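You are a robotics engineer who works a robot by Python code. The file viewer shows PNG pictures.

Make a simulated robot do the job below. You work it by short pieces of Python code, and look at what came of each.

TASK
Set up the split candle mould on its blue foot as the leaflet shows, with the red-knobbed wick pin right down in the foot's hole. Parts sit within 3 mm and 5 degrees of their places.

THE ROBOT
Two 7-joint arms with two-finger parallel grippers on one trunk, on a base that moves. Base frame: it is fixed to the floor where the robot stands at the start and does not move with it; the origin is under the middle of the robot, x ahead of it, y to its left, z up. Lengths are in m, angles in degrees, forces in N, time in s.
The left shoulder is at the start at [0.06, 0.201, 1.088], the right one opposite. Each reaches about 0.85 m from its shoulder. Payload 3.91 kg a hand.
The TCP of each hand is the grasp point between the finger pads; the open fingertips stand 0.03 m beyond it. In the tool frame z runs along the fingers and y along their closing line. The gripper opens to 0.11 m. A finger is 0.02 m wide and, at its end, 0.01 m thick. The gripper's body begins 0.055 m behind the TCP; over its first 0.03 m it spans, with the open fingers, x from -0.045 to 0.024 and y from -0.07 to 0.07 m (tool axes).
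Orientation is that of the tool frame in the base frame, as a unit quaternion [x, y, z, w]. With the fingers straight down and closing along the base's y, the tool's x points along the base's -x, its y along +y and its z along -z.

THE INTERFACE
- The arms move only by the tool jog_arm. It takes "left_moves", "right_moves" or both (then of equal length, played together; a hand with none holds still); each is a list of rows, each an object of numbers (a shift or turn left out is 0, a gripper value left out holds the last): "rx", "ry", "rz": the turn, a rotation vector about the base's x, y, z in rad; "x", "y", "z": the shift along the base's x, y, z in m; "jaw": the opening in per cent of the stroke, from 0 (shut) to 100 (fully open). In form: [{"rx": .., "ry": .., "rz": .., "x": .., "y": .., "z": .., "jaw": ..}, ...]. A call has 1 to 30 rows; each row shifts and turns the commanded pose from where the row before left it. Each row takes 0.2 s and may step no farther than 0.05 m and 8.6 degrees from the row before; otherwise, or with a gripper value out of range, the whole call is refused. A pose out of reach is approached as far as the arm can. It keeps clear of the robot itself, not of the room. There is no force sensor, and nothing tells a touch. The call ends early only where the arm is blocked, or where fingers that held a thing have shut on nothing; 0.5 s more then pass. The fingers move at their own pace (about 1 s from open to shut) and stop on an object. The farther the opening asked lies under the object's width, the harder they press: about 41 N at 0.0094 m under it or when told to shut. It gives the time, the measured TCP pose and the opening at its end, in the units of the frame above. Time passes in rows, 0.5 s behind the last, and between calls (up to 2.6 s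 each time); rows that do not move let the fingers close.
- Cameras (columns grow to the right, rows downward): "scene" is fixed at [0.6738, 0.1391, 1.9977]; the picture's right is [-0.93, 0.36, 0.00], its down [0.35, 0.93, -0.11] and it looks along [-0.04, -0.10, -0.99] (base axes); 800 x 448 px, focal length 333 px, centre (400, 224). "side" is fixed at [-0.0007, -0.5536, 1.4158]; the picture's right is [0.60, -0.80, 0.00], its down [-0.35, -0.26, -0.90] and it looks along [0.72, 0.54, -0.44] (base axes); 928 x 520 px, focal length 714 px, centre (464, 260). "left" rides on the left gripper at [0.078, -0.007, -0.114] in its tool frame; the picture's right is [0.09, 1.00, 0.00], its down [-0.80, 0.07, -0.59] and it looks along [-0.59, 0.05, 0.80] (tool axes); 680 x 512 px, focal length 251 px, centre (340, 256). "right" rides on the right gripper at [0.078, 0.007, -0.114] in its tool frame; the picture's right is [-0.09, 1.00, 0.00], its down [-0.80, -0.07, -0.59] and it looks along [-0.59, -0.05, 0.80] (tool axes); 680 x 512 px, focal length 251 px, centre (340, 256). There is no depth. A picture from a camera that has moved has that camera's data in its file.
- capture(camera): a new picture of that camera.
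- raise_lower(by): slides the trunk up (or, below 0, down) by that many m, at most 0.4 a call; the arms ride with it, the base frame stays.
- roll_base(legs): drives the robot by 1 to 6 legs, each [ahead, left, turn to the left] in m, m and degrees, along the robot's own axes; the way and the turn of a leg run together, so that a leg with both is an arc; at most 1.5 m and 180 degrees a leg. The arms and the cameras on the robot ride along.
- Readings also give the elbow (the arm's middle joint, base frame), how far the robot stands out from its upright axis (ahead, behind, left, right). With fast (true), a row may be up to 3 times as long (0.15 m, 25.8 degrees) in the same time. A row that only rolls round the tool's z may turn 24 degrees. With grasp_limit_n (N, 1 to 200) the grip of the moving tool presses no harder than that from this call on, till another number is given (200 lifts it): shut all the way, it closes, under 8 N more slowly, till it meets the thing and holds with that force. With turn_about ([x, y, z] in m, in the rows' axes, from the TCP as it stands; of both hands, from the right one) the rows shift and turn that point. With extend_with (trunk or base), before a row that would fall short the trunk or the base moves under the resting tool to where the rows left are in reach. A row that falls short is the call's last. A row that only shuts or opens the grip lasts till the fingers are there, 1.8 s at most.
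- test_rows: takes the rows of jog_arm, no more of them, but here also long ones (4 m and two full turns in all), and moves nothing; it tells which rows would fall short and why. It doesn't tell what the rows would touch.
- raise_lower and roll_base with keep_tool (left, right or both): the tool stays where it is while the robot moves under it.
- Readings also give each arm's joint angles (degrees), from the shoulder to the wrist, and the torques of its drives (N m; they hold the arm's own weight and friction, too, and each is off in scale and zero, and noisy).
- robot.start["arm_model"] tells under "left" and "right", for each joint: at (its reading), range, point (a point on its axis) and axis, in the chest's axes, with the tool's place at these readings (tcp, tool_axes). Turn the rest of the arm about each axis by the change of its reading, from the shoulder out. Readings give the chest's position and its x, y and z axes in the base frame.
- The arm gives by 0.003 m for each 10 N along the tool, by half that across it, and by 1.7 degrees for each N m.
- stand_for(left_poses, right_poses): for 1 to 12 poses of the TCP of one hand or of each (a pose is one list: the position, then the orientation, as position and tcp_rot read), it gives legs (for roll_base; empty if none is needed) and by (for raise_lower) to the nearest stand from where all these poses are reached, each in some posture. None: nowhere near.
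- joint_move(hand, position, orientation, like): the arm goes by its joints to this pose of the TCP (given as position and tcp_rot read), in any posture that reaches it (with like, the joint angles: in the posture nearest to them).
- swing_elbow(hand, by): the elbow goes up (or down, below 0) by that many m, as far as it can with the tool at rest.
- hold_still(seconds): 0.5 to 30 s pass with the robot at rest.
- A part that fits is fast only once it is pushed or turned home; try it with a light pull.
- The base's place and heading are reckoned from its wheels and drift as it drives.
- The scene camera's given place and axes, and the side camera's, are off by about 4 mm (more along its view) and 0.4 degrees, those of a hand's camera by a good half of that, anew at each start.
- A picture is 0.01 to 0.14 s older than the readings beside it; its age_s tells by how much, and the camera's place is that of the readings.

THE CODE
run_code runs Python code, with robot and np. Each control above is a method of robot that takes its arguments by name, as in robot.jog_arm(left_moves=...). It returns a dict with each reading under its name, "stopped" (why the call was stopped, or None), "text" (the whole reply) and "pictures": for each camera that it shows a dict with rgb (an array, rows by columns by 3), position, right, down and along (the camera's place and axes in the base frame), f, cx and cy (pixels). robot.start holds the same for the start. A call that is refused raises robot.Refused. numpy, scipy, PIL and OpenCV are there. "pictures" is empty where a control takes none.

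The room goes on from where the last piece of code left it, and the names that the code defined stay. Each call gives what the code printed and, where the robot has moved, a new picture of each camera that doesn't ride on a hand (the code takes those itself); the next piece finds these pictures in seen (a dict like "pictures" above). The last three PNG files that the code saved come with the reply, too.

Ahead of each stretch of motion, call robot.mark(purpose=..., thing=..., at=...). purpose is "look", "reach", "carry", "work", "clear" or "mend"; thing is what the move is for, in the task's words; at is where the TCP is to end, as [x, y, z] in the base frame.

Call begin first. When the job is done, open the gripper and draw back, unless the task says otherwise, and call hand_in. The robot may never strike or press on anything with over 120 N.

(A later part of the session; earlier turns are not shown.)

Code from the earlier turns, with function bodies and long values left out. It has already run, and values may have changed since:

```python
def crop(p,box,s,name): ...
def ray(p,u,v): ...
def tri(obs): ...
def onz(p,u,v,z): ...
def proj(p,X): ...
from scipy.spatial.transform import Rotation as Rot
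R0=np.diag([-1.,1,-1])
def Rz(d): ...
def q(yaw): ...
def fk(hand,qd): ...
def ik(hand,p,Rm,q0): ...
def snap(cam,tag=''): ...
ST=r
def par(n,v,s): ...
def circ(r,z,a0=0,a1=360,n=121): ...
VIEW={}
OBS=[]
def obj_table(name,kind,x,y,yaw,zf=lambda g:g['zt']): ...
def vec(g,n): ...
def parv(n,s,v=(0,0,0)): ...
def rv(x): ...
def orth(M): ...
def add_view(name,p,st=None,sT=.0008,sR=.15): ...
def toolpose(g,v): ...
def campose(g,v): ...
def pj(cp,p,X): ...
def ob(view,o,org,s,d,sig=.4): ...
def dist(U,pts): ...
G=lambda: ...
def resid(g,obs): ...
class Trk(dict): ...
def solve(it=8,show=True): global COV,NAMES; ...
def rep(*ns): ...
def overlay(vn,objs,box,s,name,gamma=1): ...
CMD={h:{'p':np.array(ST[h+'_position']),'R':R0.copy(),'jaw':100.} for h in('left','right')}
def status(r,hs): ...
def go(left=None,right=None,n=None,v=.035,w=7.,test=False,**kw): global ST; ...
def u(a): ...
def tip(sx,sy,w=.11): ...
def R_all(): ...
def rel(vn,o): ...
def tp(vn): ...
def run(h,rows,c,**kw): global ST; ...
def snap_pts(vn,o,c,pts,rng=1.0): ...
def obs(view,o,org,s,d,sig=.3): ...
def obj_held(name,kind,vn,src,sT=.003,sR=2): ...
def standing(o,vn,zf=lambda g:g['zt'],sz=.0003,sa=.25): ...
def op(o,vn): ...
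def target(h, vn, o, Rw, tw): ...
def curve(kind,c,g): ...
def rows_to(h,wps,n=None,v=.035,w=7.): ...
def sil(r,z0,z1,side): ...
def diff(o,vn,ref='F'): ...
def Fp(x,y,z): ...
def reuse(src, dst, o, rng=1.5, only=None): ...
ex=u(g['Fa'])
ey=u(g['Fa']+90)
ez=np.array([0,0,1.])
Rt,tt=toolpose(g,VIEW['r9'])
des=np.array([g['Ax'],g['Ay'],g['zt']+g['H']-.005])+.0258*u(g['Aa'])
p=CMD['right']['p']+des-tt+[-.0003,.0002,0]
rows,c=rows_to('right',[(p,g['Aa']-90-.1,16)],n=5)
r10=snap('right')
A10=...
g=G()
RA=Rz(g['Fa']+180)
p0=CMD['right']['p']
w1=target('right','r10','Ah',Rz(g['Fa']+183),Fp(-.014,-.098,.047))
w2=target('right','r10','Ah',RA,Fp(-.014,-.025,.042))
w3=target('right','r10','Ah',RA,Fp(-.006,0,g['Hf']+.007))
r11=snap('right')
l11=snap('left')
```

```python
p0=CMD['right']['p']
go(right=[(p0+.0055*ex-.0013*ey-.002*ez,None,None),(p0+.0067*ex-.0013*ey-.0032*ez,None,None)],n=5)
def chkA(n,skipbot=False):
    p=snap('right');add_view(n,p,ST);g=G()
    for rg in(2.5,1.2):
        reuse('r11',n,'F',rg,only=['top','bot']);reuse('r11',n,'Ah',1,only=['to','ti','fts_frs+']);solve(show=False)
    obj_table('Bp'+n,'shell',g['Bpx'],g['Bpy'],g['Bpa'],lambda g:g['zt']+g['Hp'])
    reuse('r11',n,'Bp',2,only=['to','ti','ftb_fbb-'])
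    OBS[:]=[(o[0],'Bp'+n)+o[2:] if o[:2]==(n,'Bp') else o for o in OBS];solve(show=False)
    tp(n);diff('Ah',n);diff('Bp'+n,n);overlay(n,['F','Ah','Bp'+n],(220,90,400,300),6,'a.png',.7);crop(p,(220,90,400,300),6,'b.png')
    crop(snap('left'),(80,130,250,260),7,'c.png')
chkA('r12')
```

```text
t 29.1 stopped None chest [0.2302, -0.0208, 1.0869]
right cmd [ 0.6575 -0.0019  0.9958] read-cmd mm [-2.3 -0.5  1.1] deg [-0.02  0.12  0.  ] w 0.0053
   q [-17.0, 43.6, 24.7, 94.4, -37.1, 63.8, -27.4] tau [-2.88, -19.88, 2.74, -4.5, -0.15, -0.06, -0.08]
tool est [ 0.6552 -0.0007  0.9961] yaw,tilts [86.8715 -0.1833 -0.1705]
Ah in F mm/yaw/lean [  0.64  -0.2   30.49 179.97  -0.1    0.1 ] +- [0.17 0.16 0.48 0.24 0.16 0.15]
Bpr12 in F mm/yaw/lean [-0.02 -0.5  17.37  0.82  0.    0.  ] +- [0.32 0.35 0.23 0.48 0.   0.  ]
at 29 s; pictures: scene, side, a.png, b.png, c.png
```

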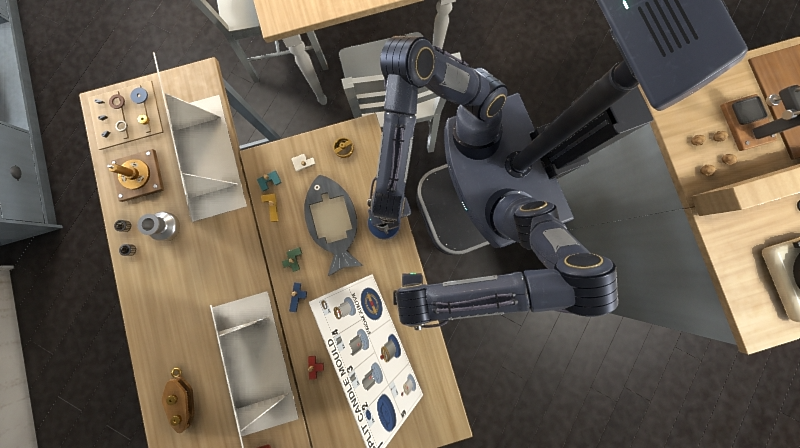

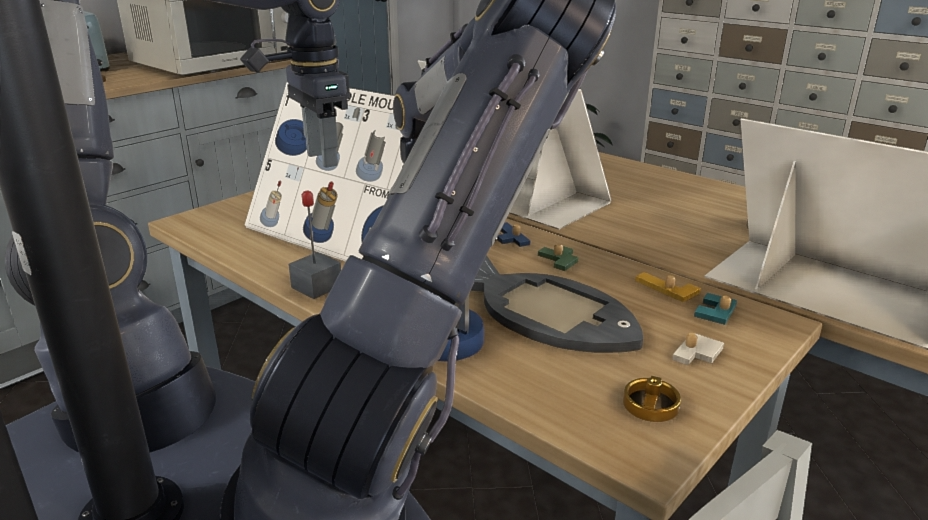

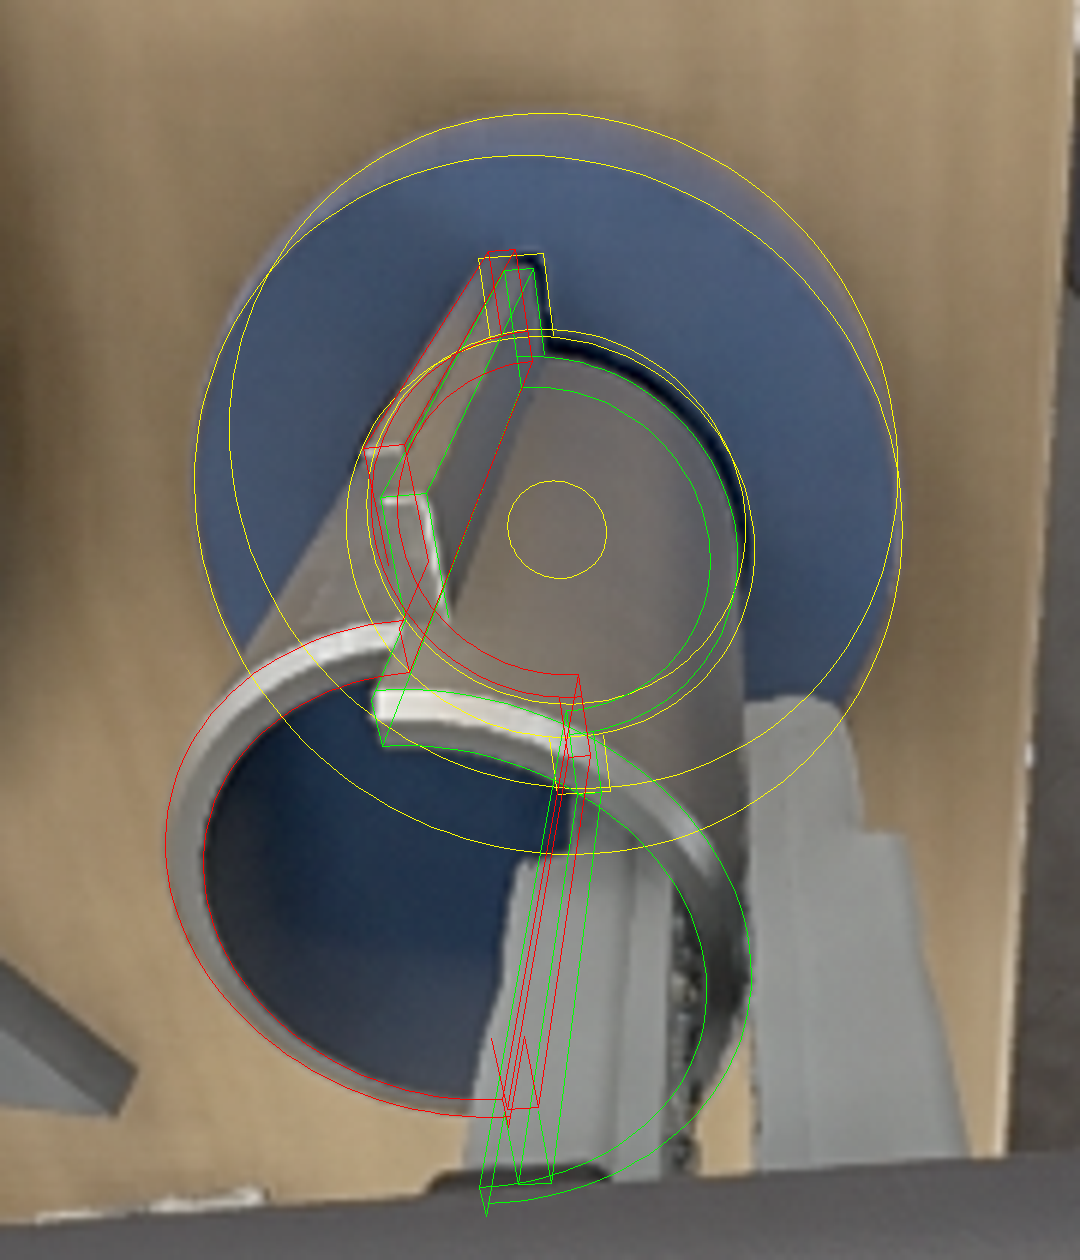

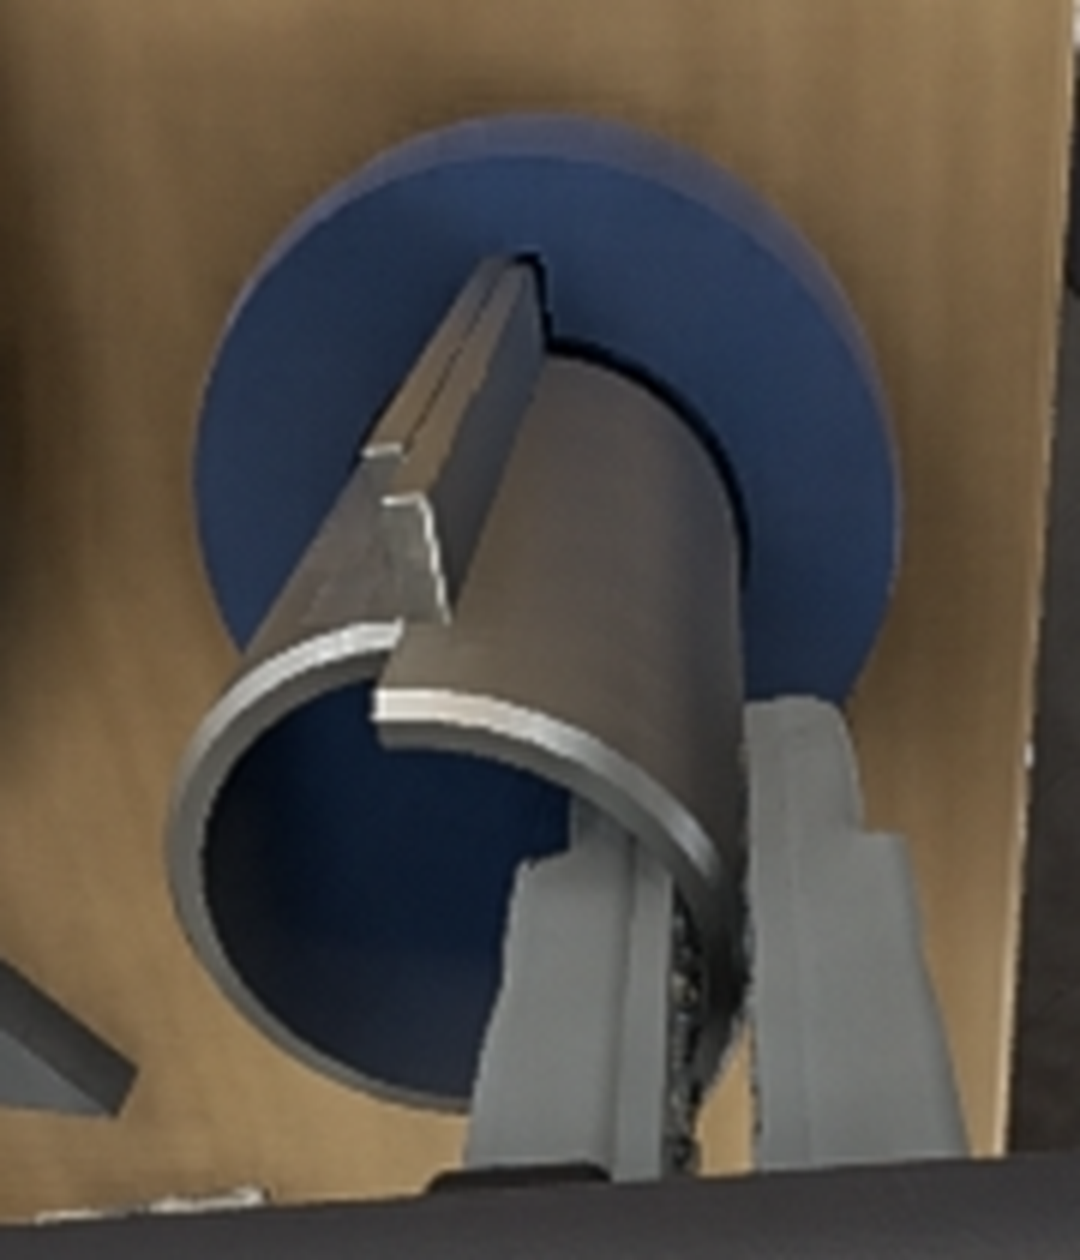

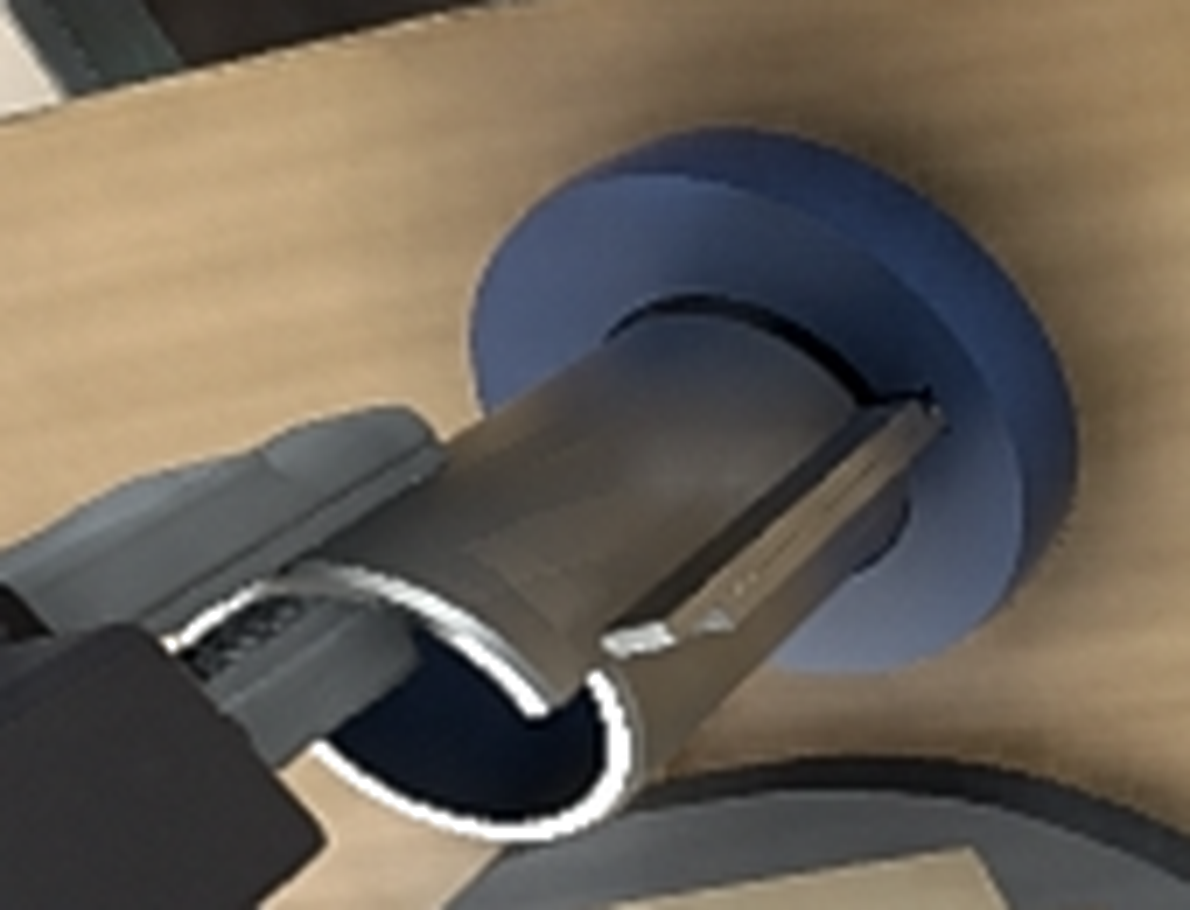

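```python
p0=CMD['right']['p']
go(right=[(p0-.0002*ex+.0001*ey-.0135*ez,None,None)],n=7)
chkA('r13')
```

```text
t 30.8 stopped None chest [0.2303, -0.0208, 1.0869]
right cmd [ 0.6573 -0.0018  0.9823] read-cmd mm [-2.7  0.4  1.4] deg [-0.02  0.12  0.  ] w 0.0053
   q [-16.9, 44.8, 24.0, 95.2, -38.0, 61.9, -26.7] tau [-3.27, -20.27, 2.6, -3.82, -0.26, -0.12, -0.02]
tool est [ 0.6548 -0.0007  0.9841] yaw,tilts [86.8673 -0.0878 -0.0859]
Ah in F mm/yaw/lean [  0.03  -0.07  18.47 179.94   0.05   0.03] +- [0.17 0.16 0.47 0.23 0.16 0.15]
Bpr13 in F mm/yaw/lean [ 0.85 -0.25 17.36  0.29  0.    0.  ] +- [0.32 0.36 0.23 0.47 0.   0.  ]
at 31 s; pictures: scene, side, a.png, b.png, c.png
```

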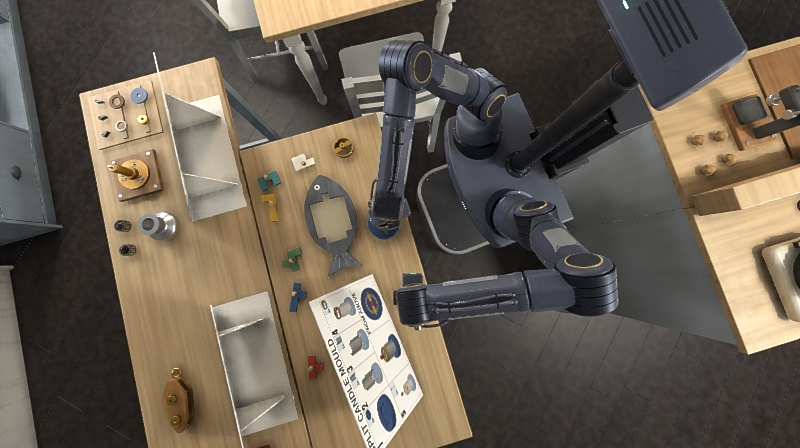

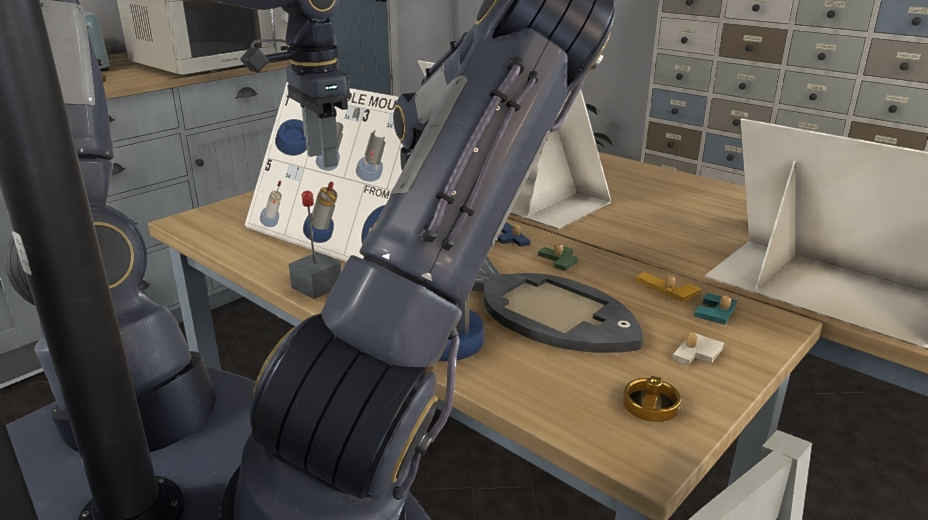

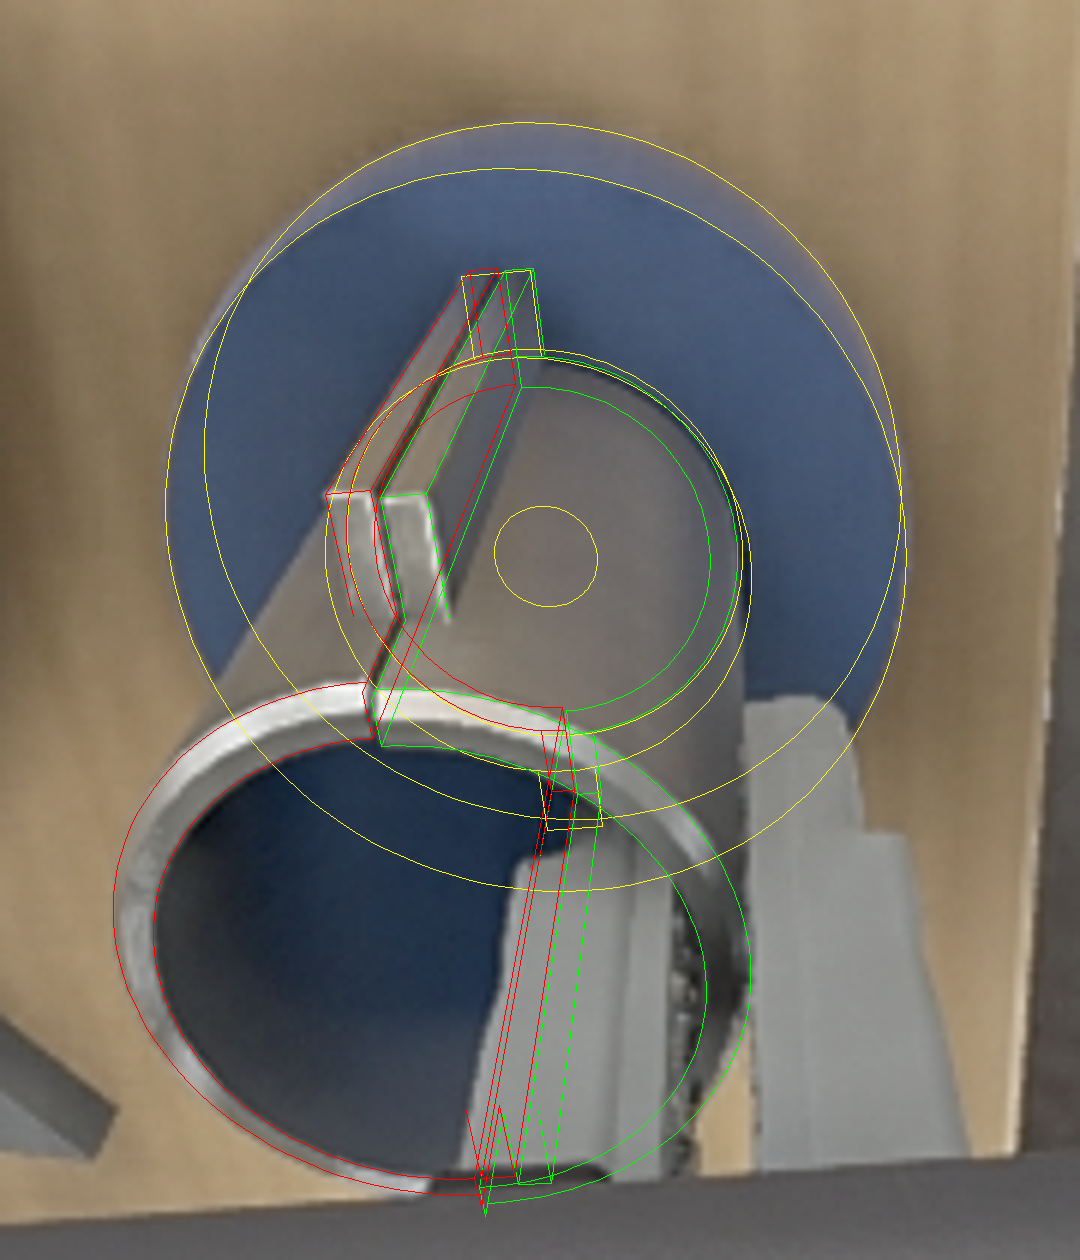

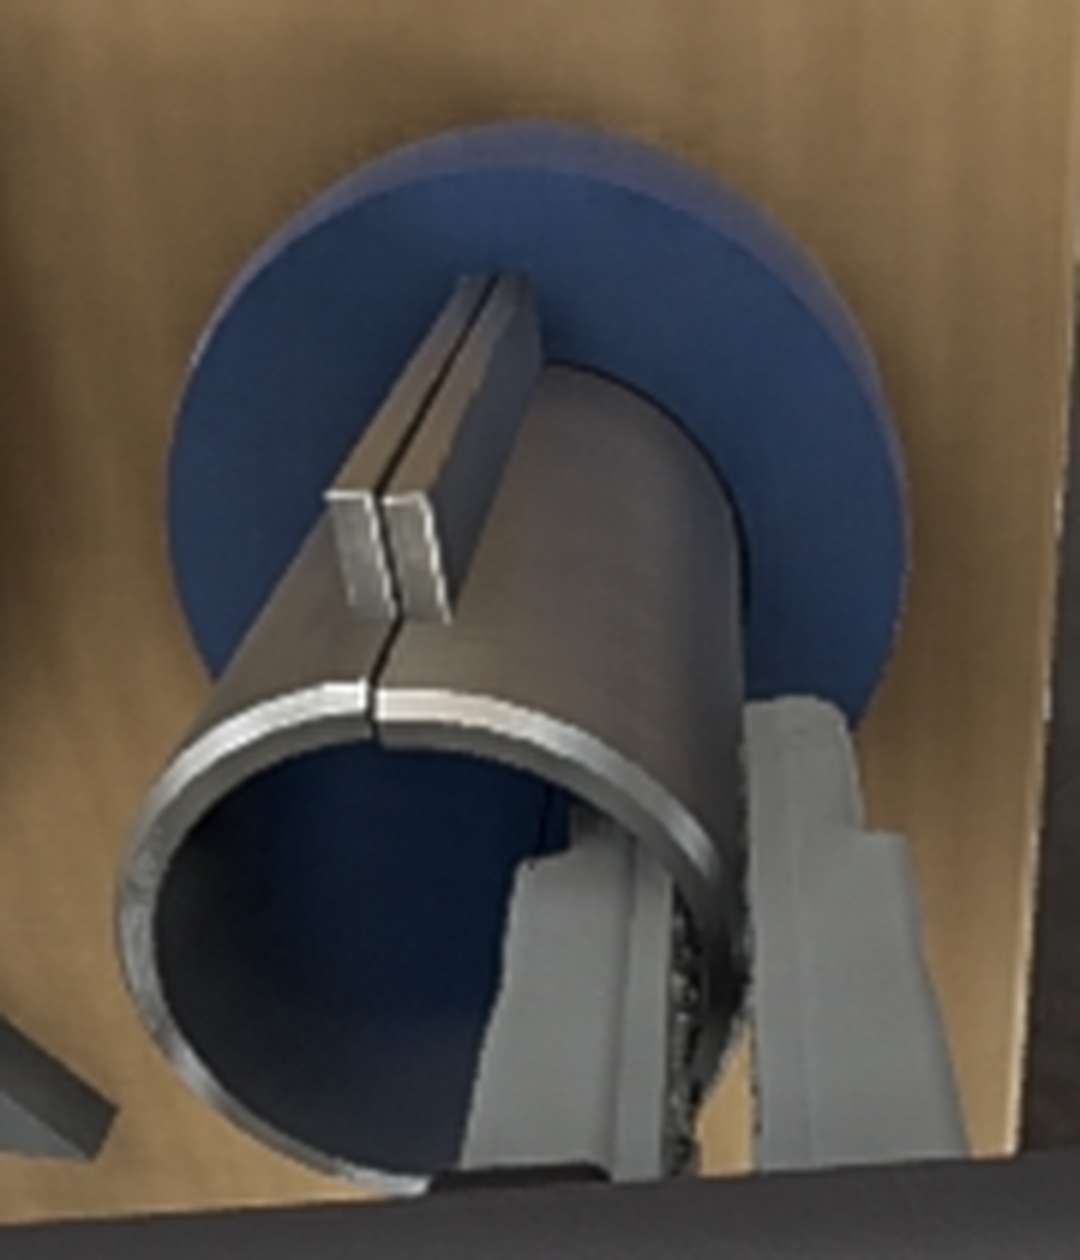

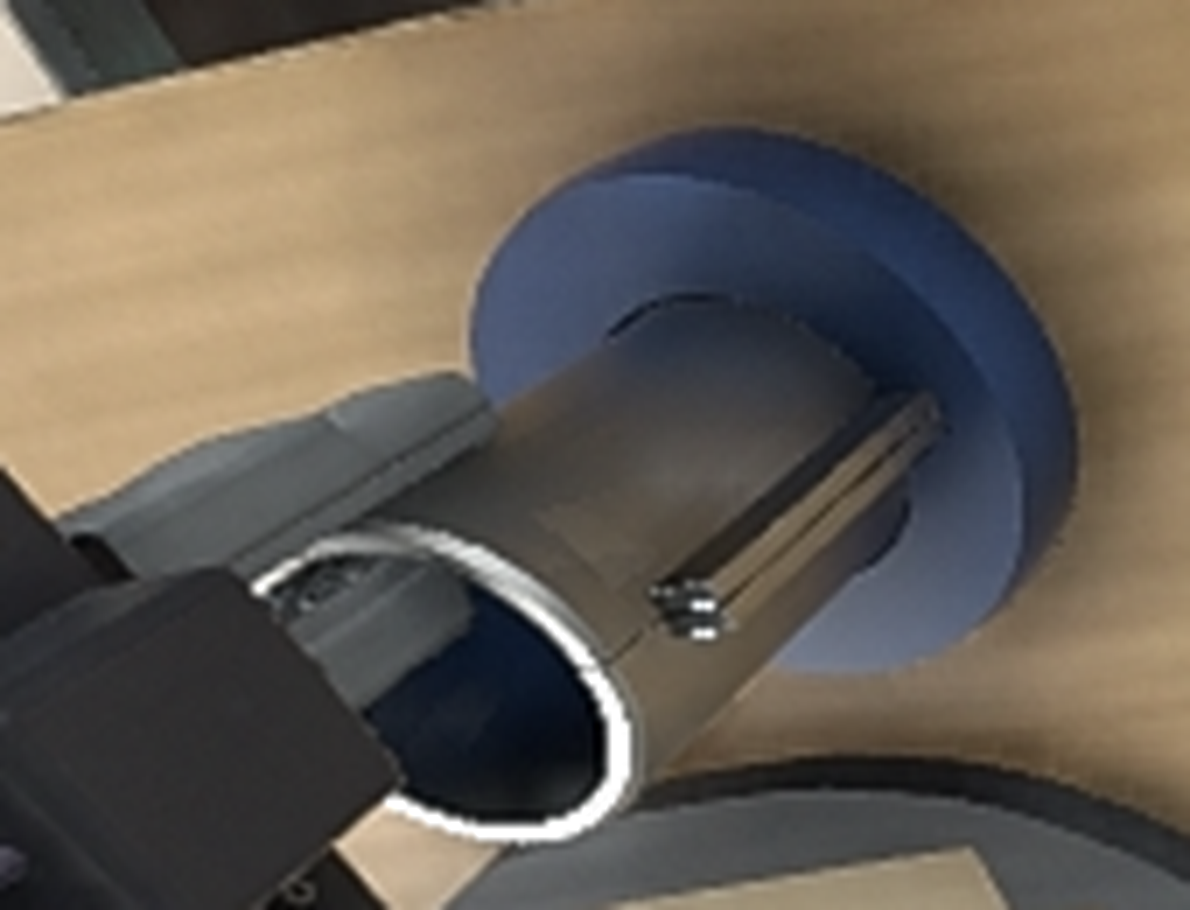

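```python
p0=CMD['right']['p'];pT=p0+.0004*ex-.002*ez
robot.mark(purpose="work",thing="second mould half",at=[float(x) for x in pT])
go(right=[(pT,None,None)],n=3)
chkA('r14')
```

```text
t 31.5 stopped None chest [0.2301, -0.0208, 1.087]
right cmd [ 0.6577 -0.0018  0.9803] read-cmd mm [-2.7  0.2  2.9] deg [0.15 0.11 0.  ] w 0.0054
   q [-16.8, 44.8, 24.0, 95.2, -38.0, 61.8, -26.8] tau [-3.23, -17.19, 1.97, -2.95, -0.26, -0.27, -0.01]
tool est [ 0.656  -0.0011  0.982 ] yaw,tilts [86.9208 -0.0753  0.1181]
Ah in F mm/yaw/lean [  1.19   0.12  16.07 179.99   0.13  -0.2 ] +- [0.18 0.16 0.47 0.23 0.16 0.15]
Bpr14 in F mm/yaw/lean [ 0.18 -0.03 17.31 -0.31  0.    0.  ] +- [0.32 0.37 0.22 0.44 0.   0.  ]
at 32 s; pictures: scene, side, a.png, b.png, c.png
```

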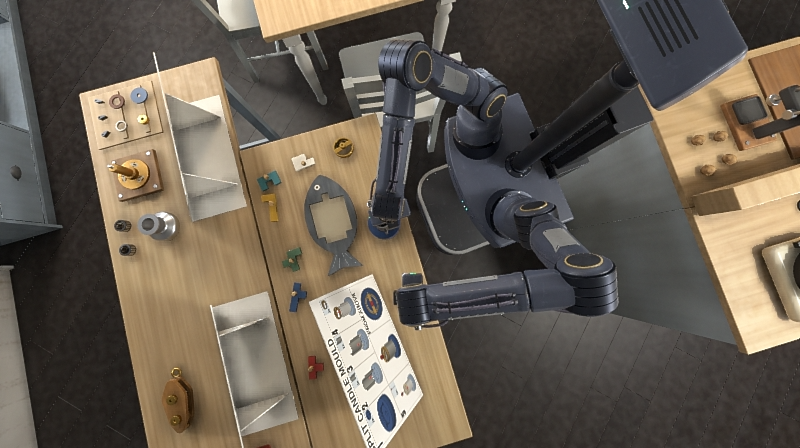

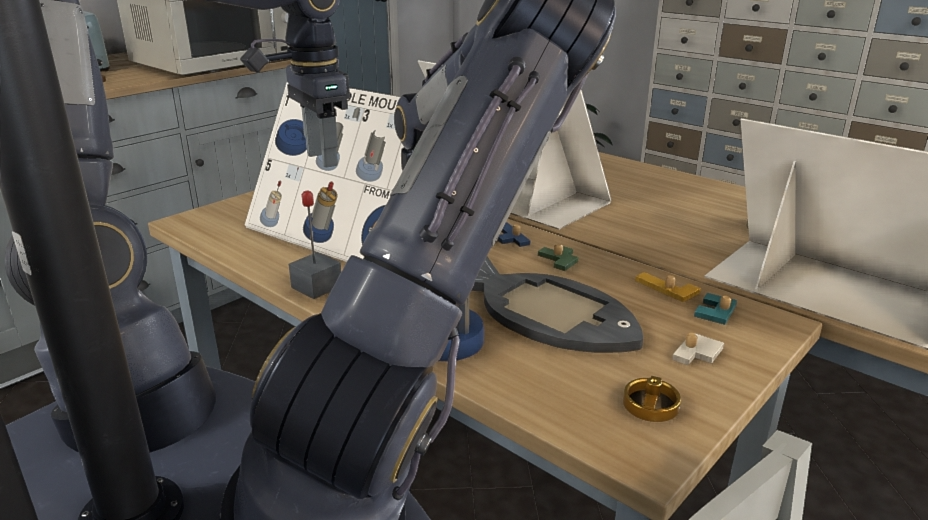

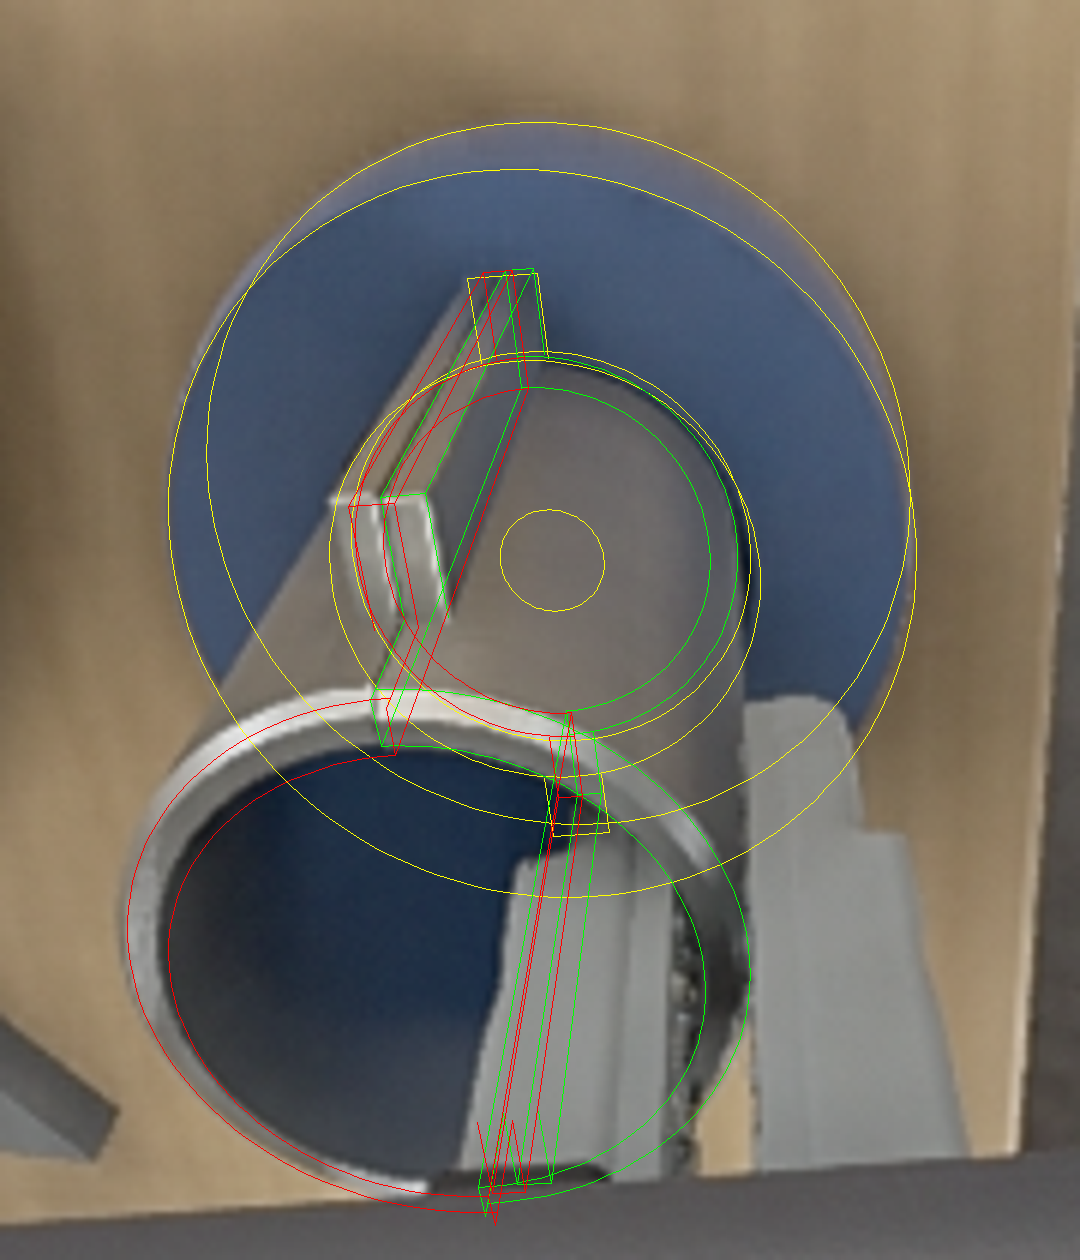

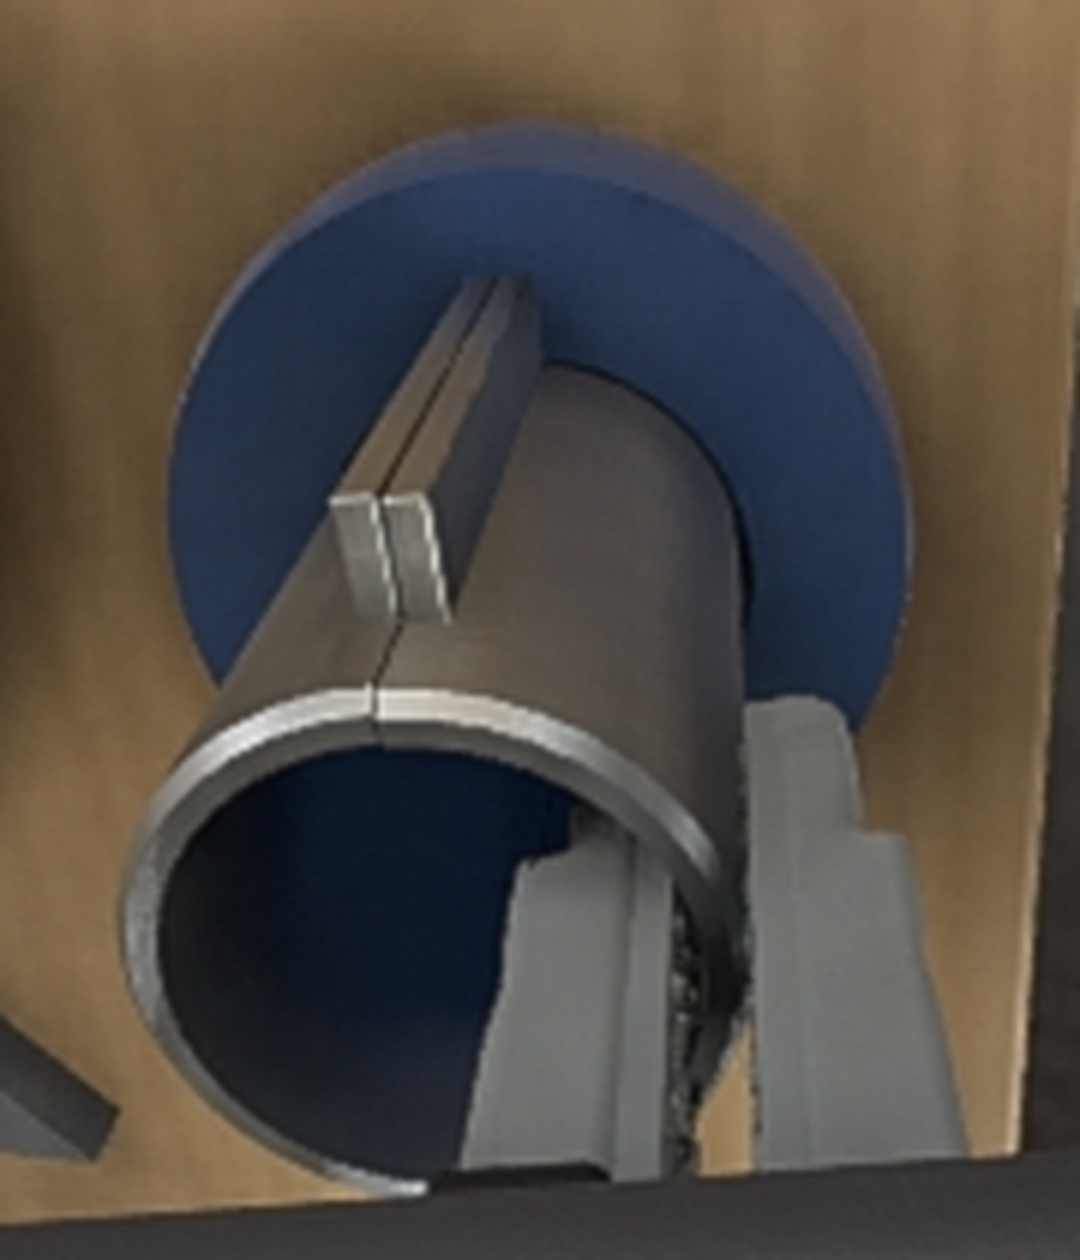

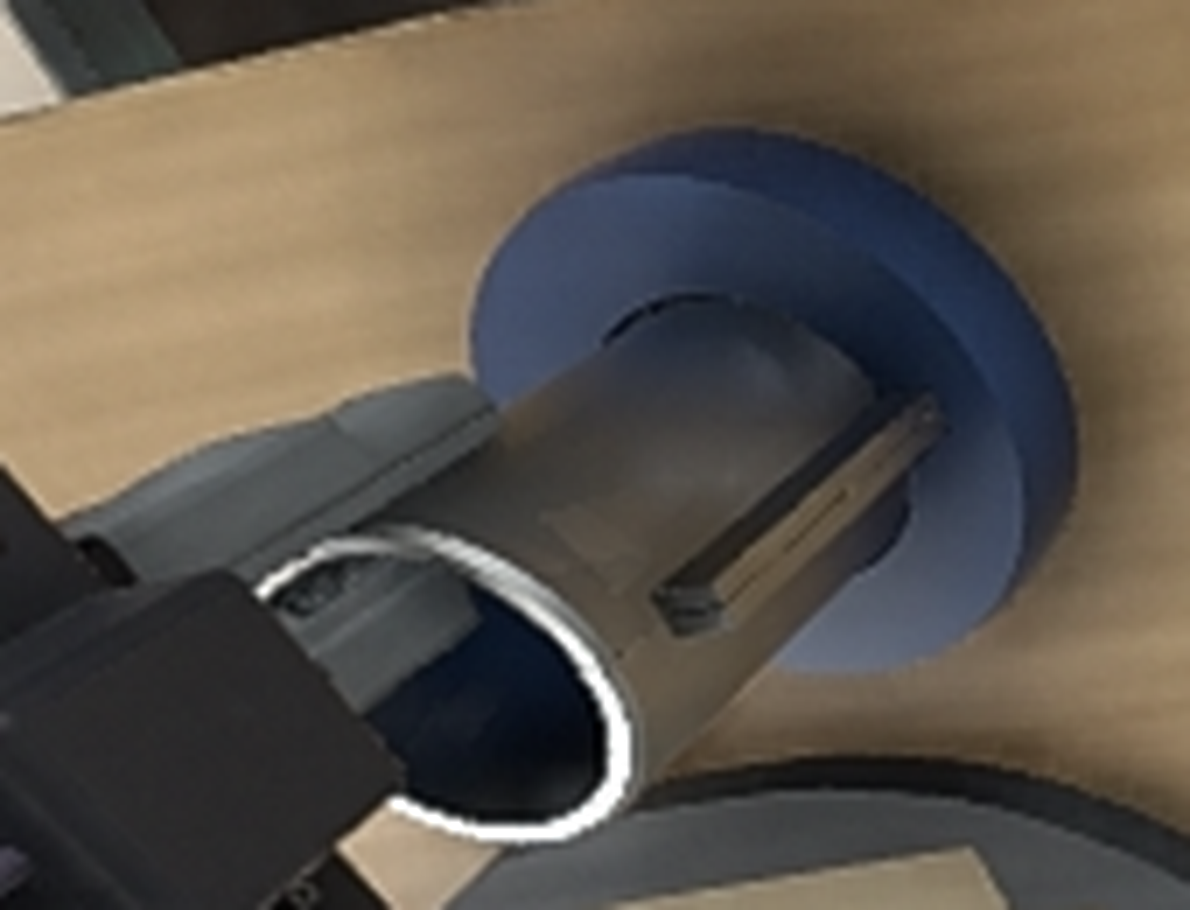

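```python
OBS[:]=[o for o in OBS if o[0] not in('r14','r12','l5','l6','l7')]
solve(show=False);g=G();rep('Gx','Gy','Ga','zt')
p0=CMD['right']['p'];pT=p0+.055*ez
robot.mark(purpose="clear",thing="second mould half",at=[float(x) for x in pT])
CMD['right']['jaw']=20.
rows,c=rows_to('right',[(pT,None,None)],n=4)
run('right',[{'jaw':20}]+rows,c)
r15=snap('right');add_view('r15',r15,ST)
OFFR=np.array([.0025,-.0008,-.001])
pG=np.array([g['Gx'],g['Gy'],g['zt']+.0325+.04])+OFFR
robot.mark(purpose="reach",thing="brass ring",at=[float(x) for x in pG-[0,0,.04]])
go(right=[(pT+[.015,-.08,.004],68,45),(pG+[-.008,.03,.03],24,84),(pG,g['Ga']+90,84)],w=7.5)
r16=snap('right');add_view('r16',r16,ST);l16=snap('left');add_view('l16',l16,ST)
crop(r15,(220,90,400,280),7,'a.png');crop(r16,(240,110,440,290),7,'b.png');crop(l16,(100,130,250,260),8,'c.png')
```

```text
Gx=0.7188(0.0007)  Gy=-0.3015(0.0007)  Ga=-75.5801(0.8843)  zt=0.8623(0.0009)
t 33.4 stopped None chest [0.2302, -0.0208, 1.0869]
right cmd [ 0.6577 -0.0018  1.0353] read-cmd mm [-1.6  0.7  2. ] deg [-0.02 -0.04  0.  ] w 0.0222
   q [-17.7, 40.4, 26.1, 91.5, -34.4, 69.4, -29.3] tau [-2.65, -19.73, 2.59, -3.97, -0.02, -0.01, -0.09]
t 36.6 stopped None chest [0.2306, -0.0211, 1.087]
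right cmd [ 0.7213 -0.3023  0.9338] read-cmd mm [-2.7 -1.4  0.9] deg [ 0.1   0.13 -0.17] w 0.0911
   q [10.5, 35.1, 4.2, 94.6, -28.9, 51.5, -3.1] tau [-3.22, -20.58, 1.92, -3.57, -0.16, -0.06, -0.06]
at 37 s; pictures: scene, side, a.png, b.png, c.png
```

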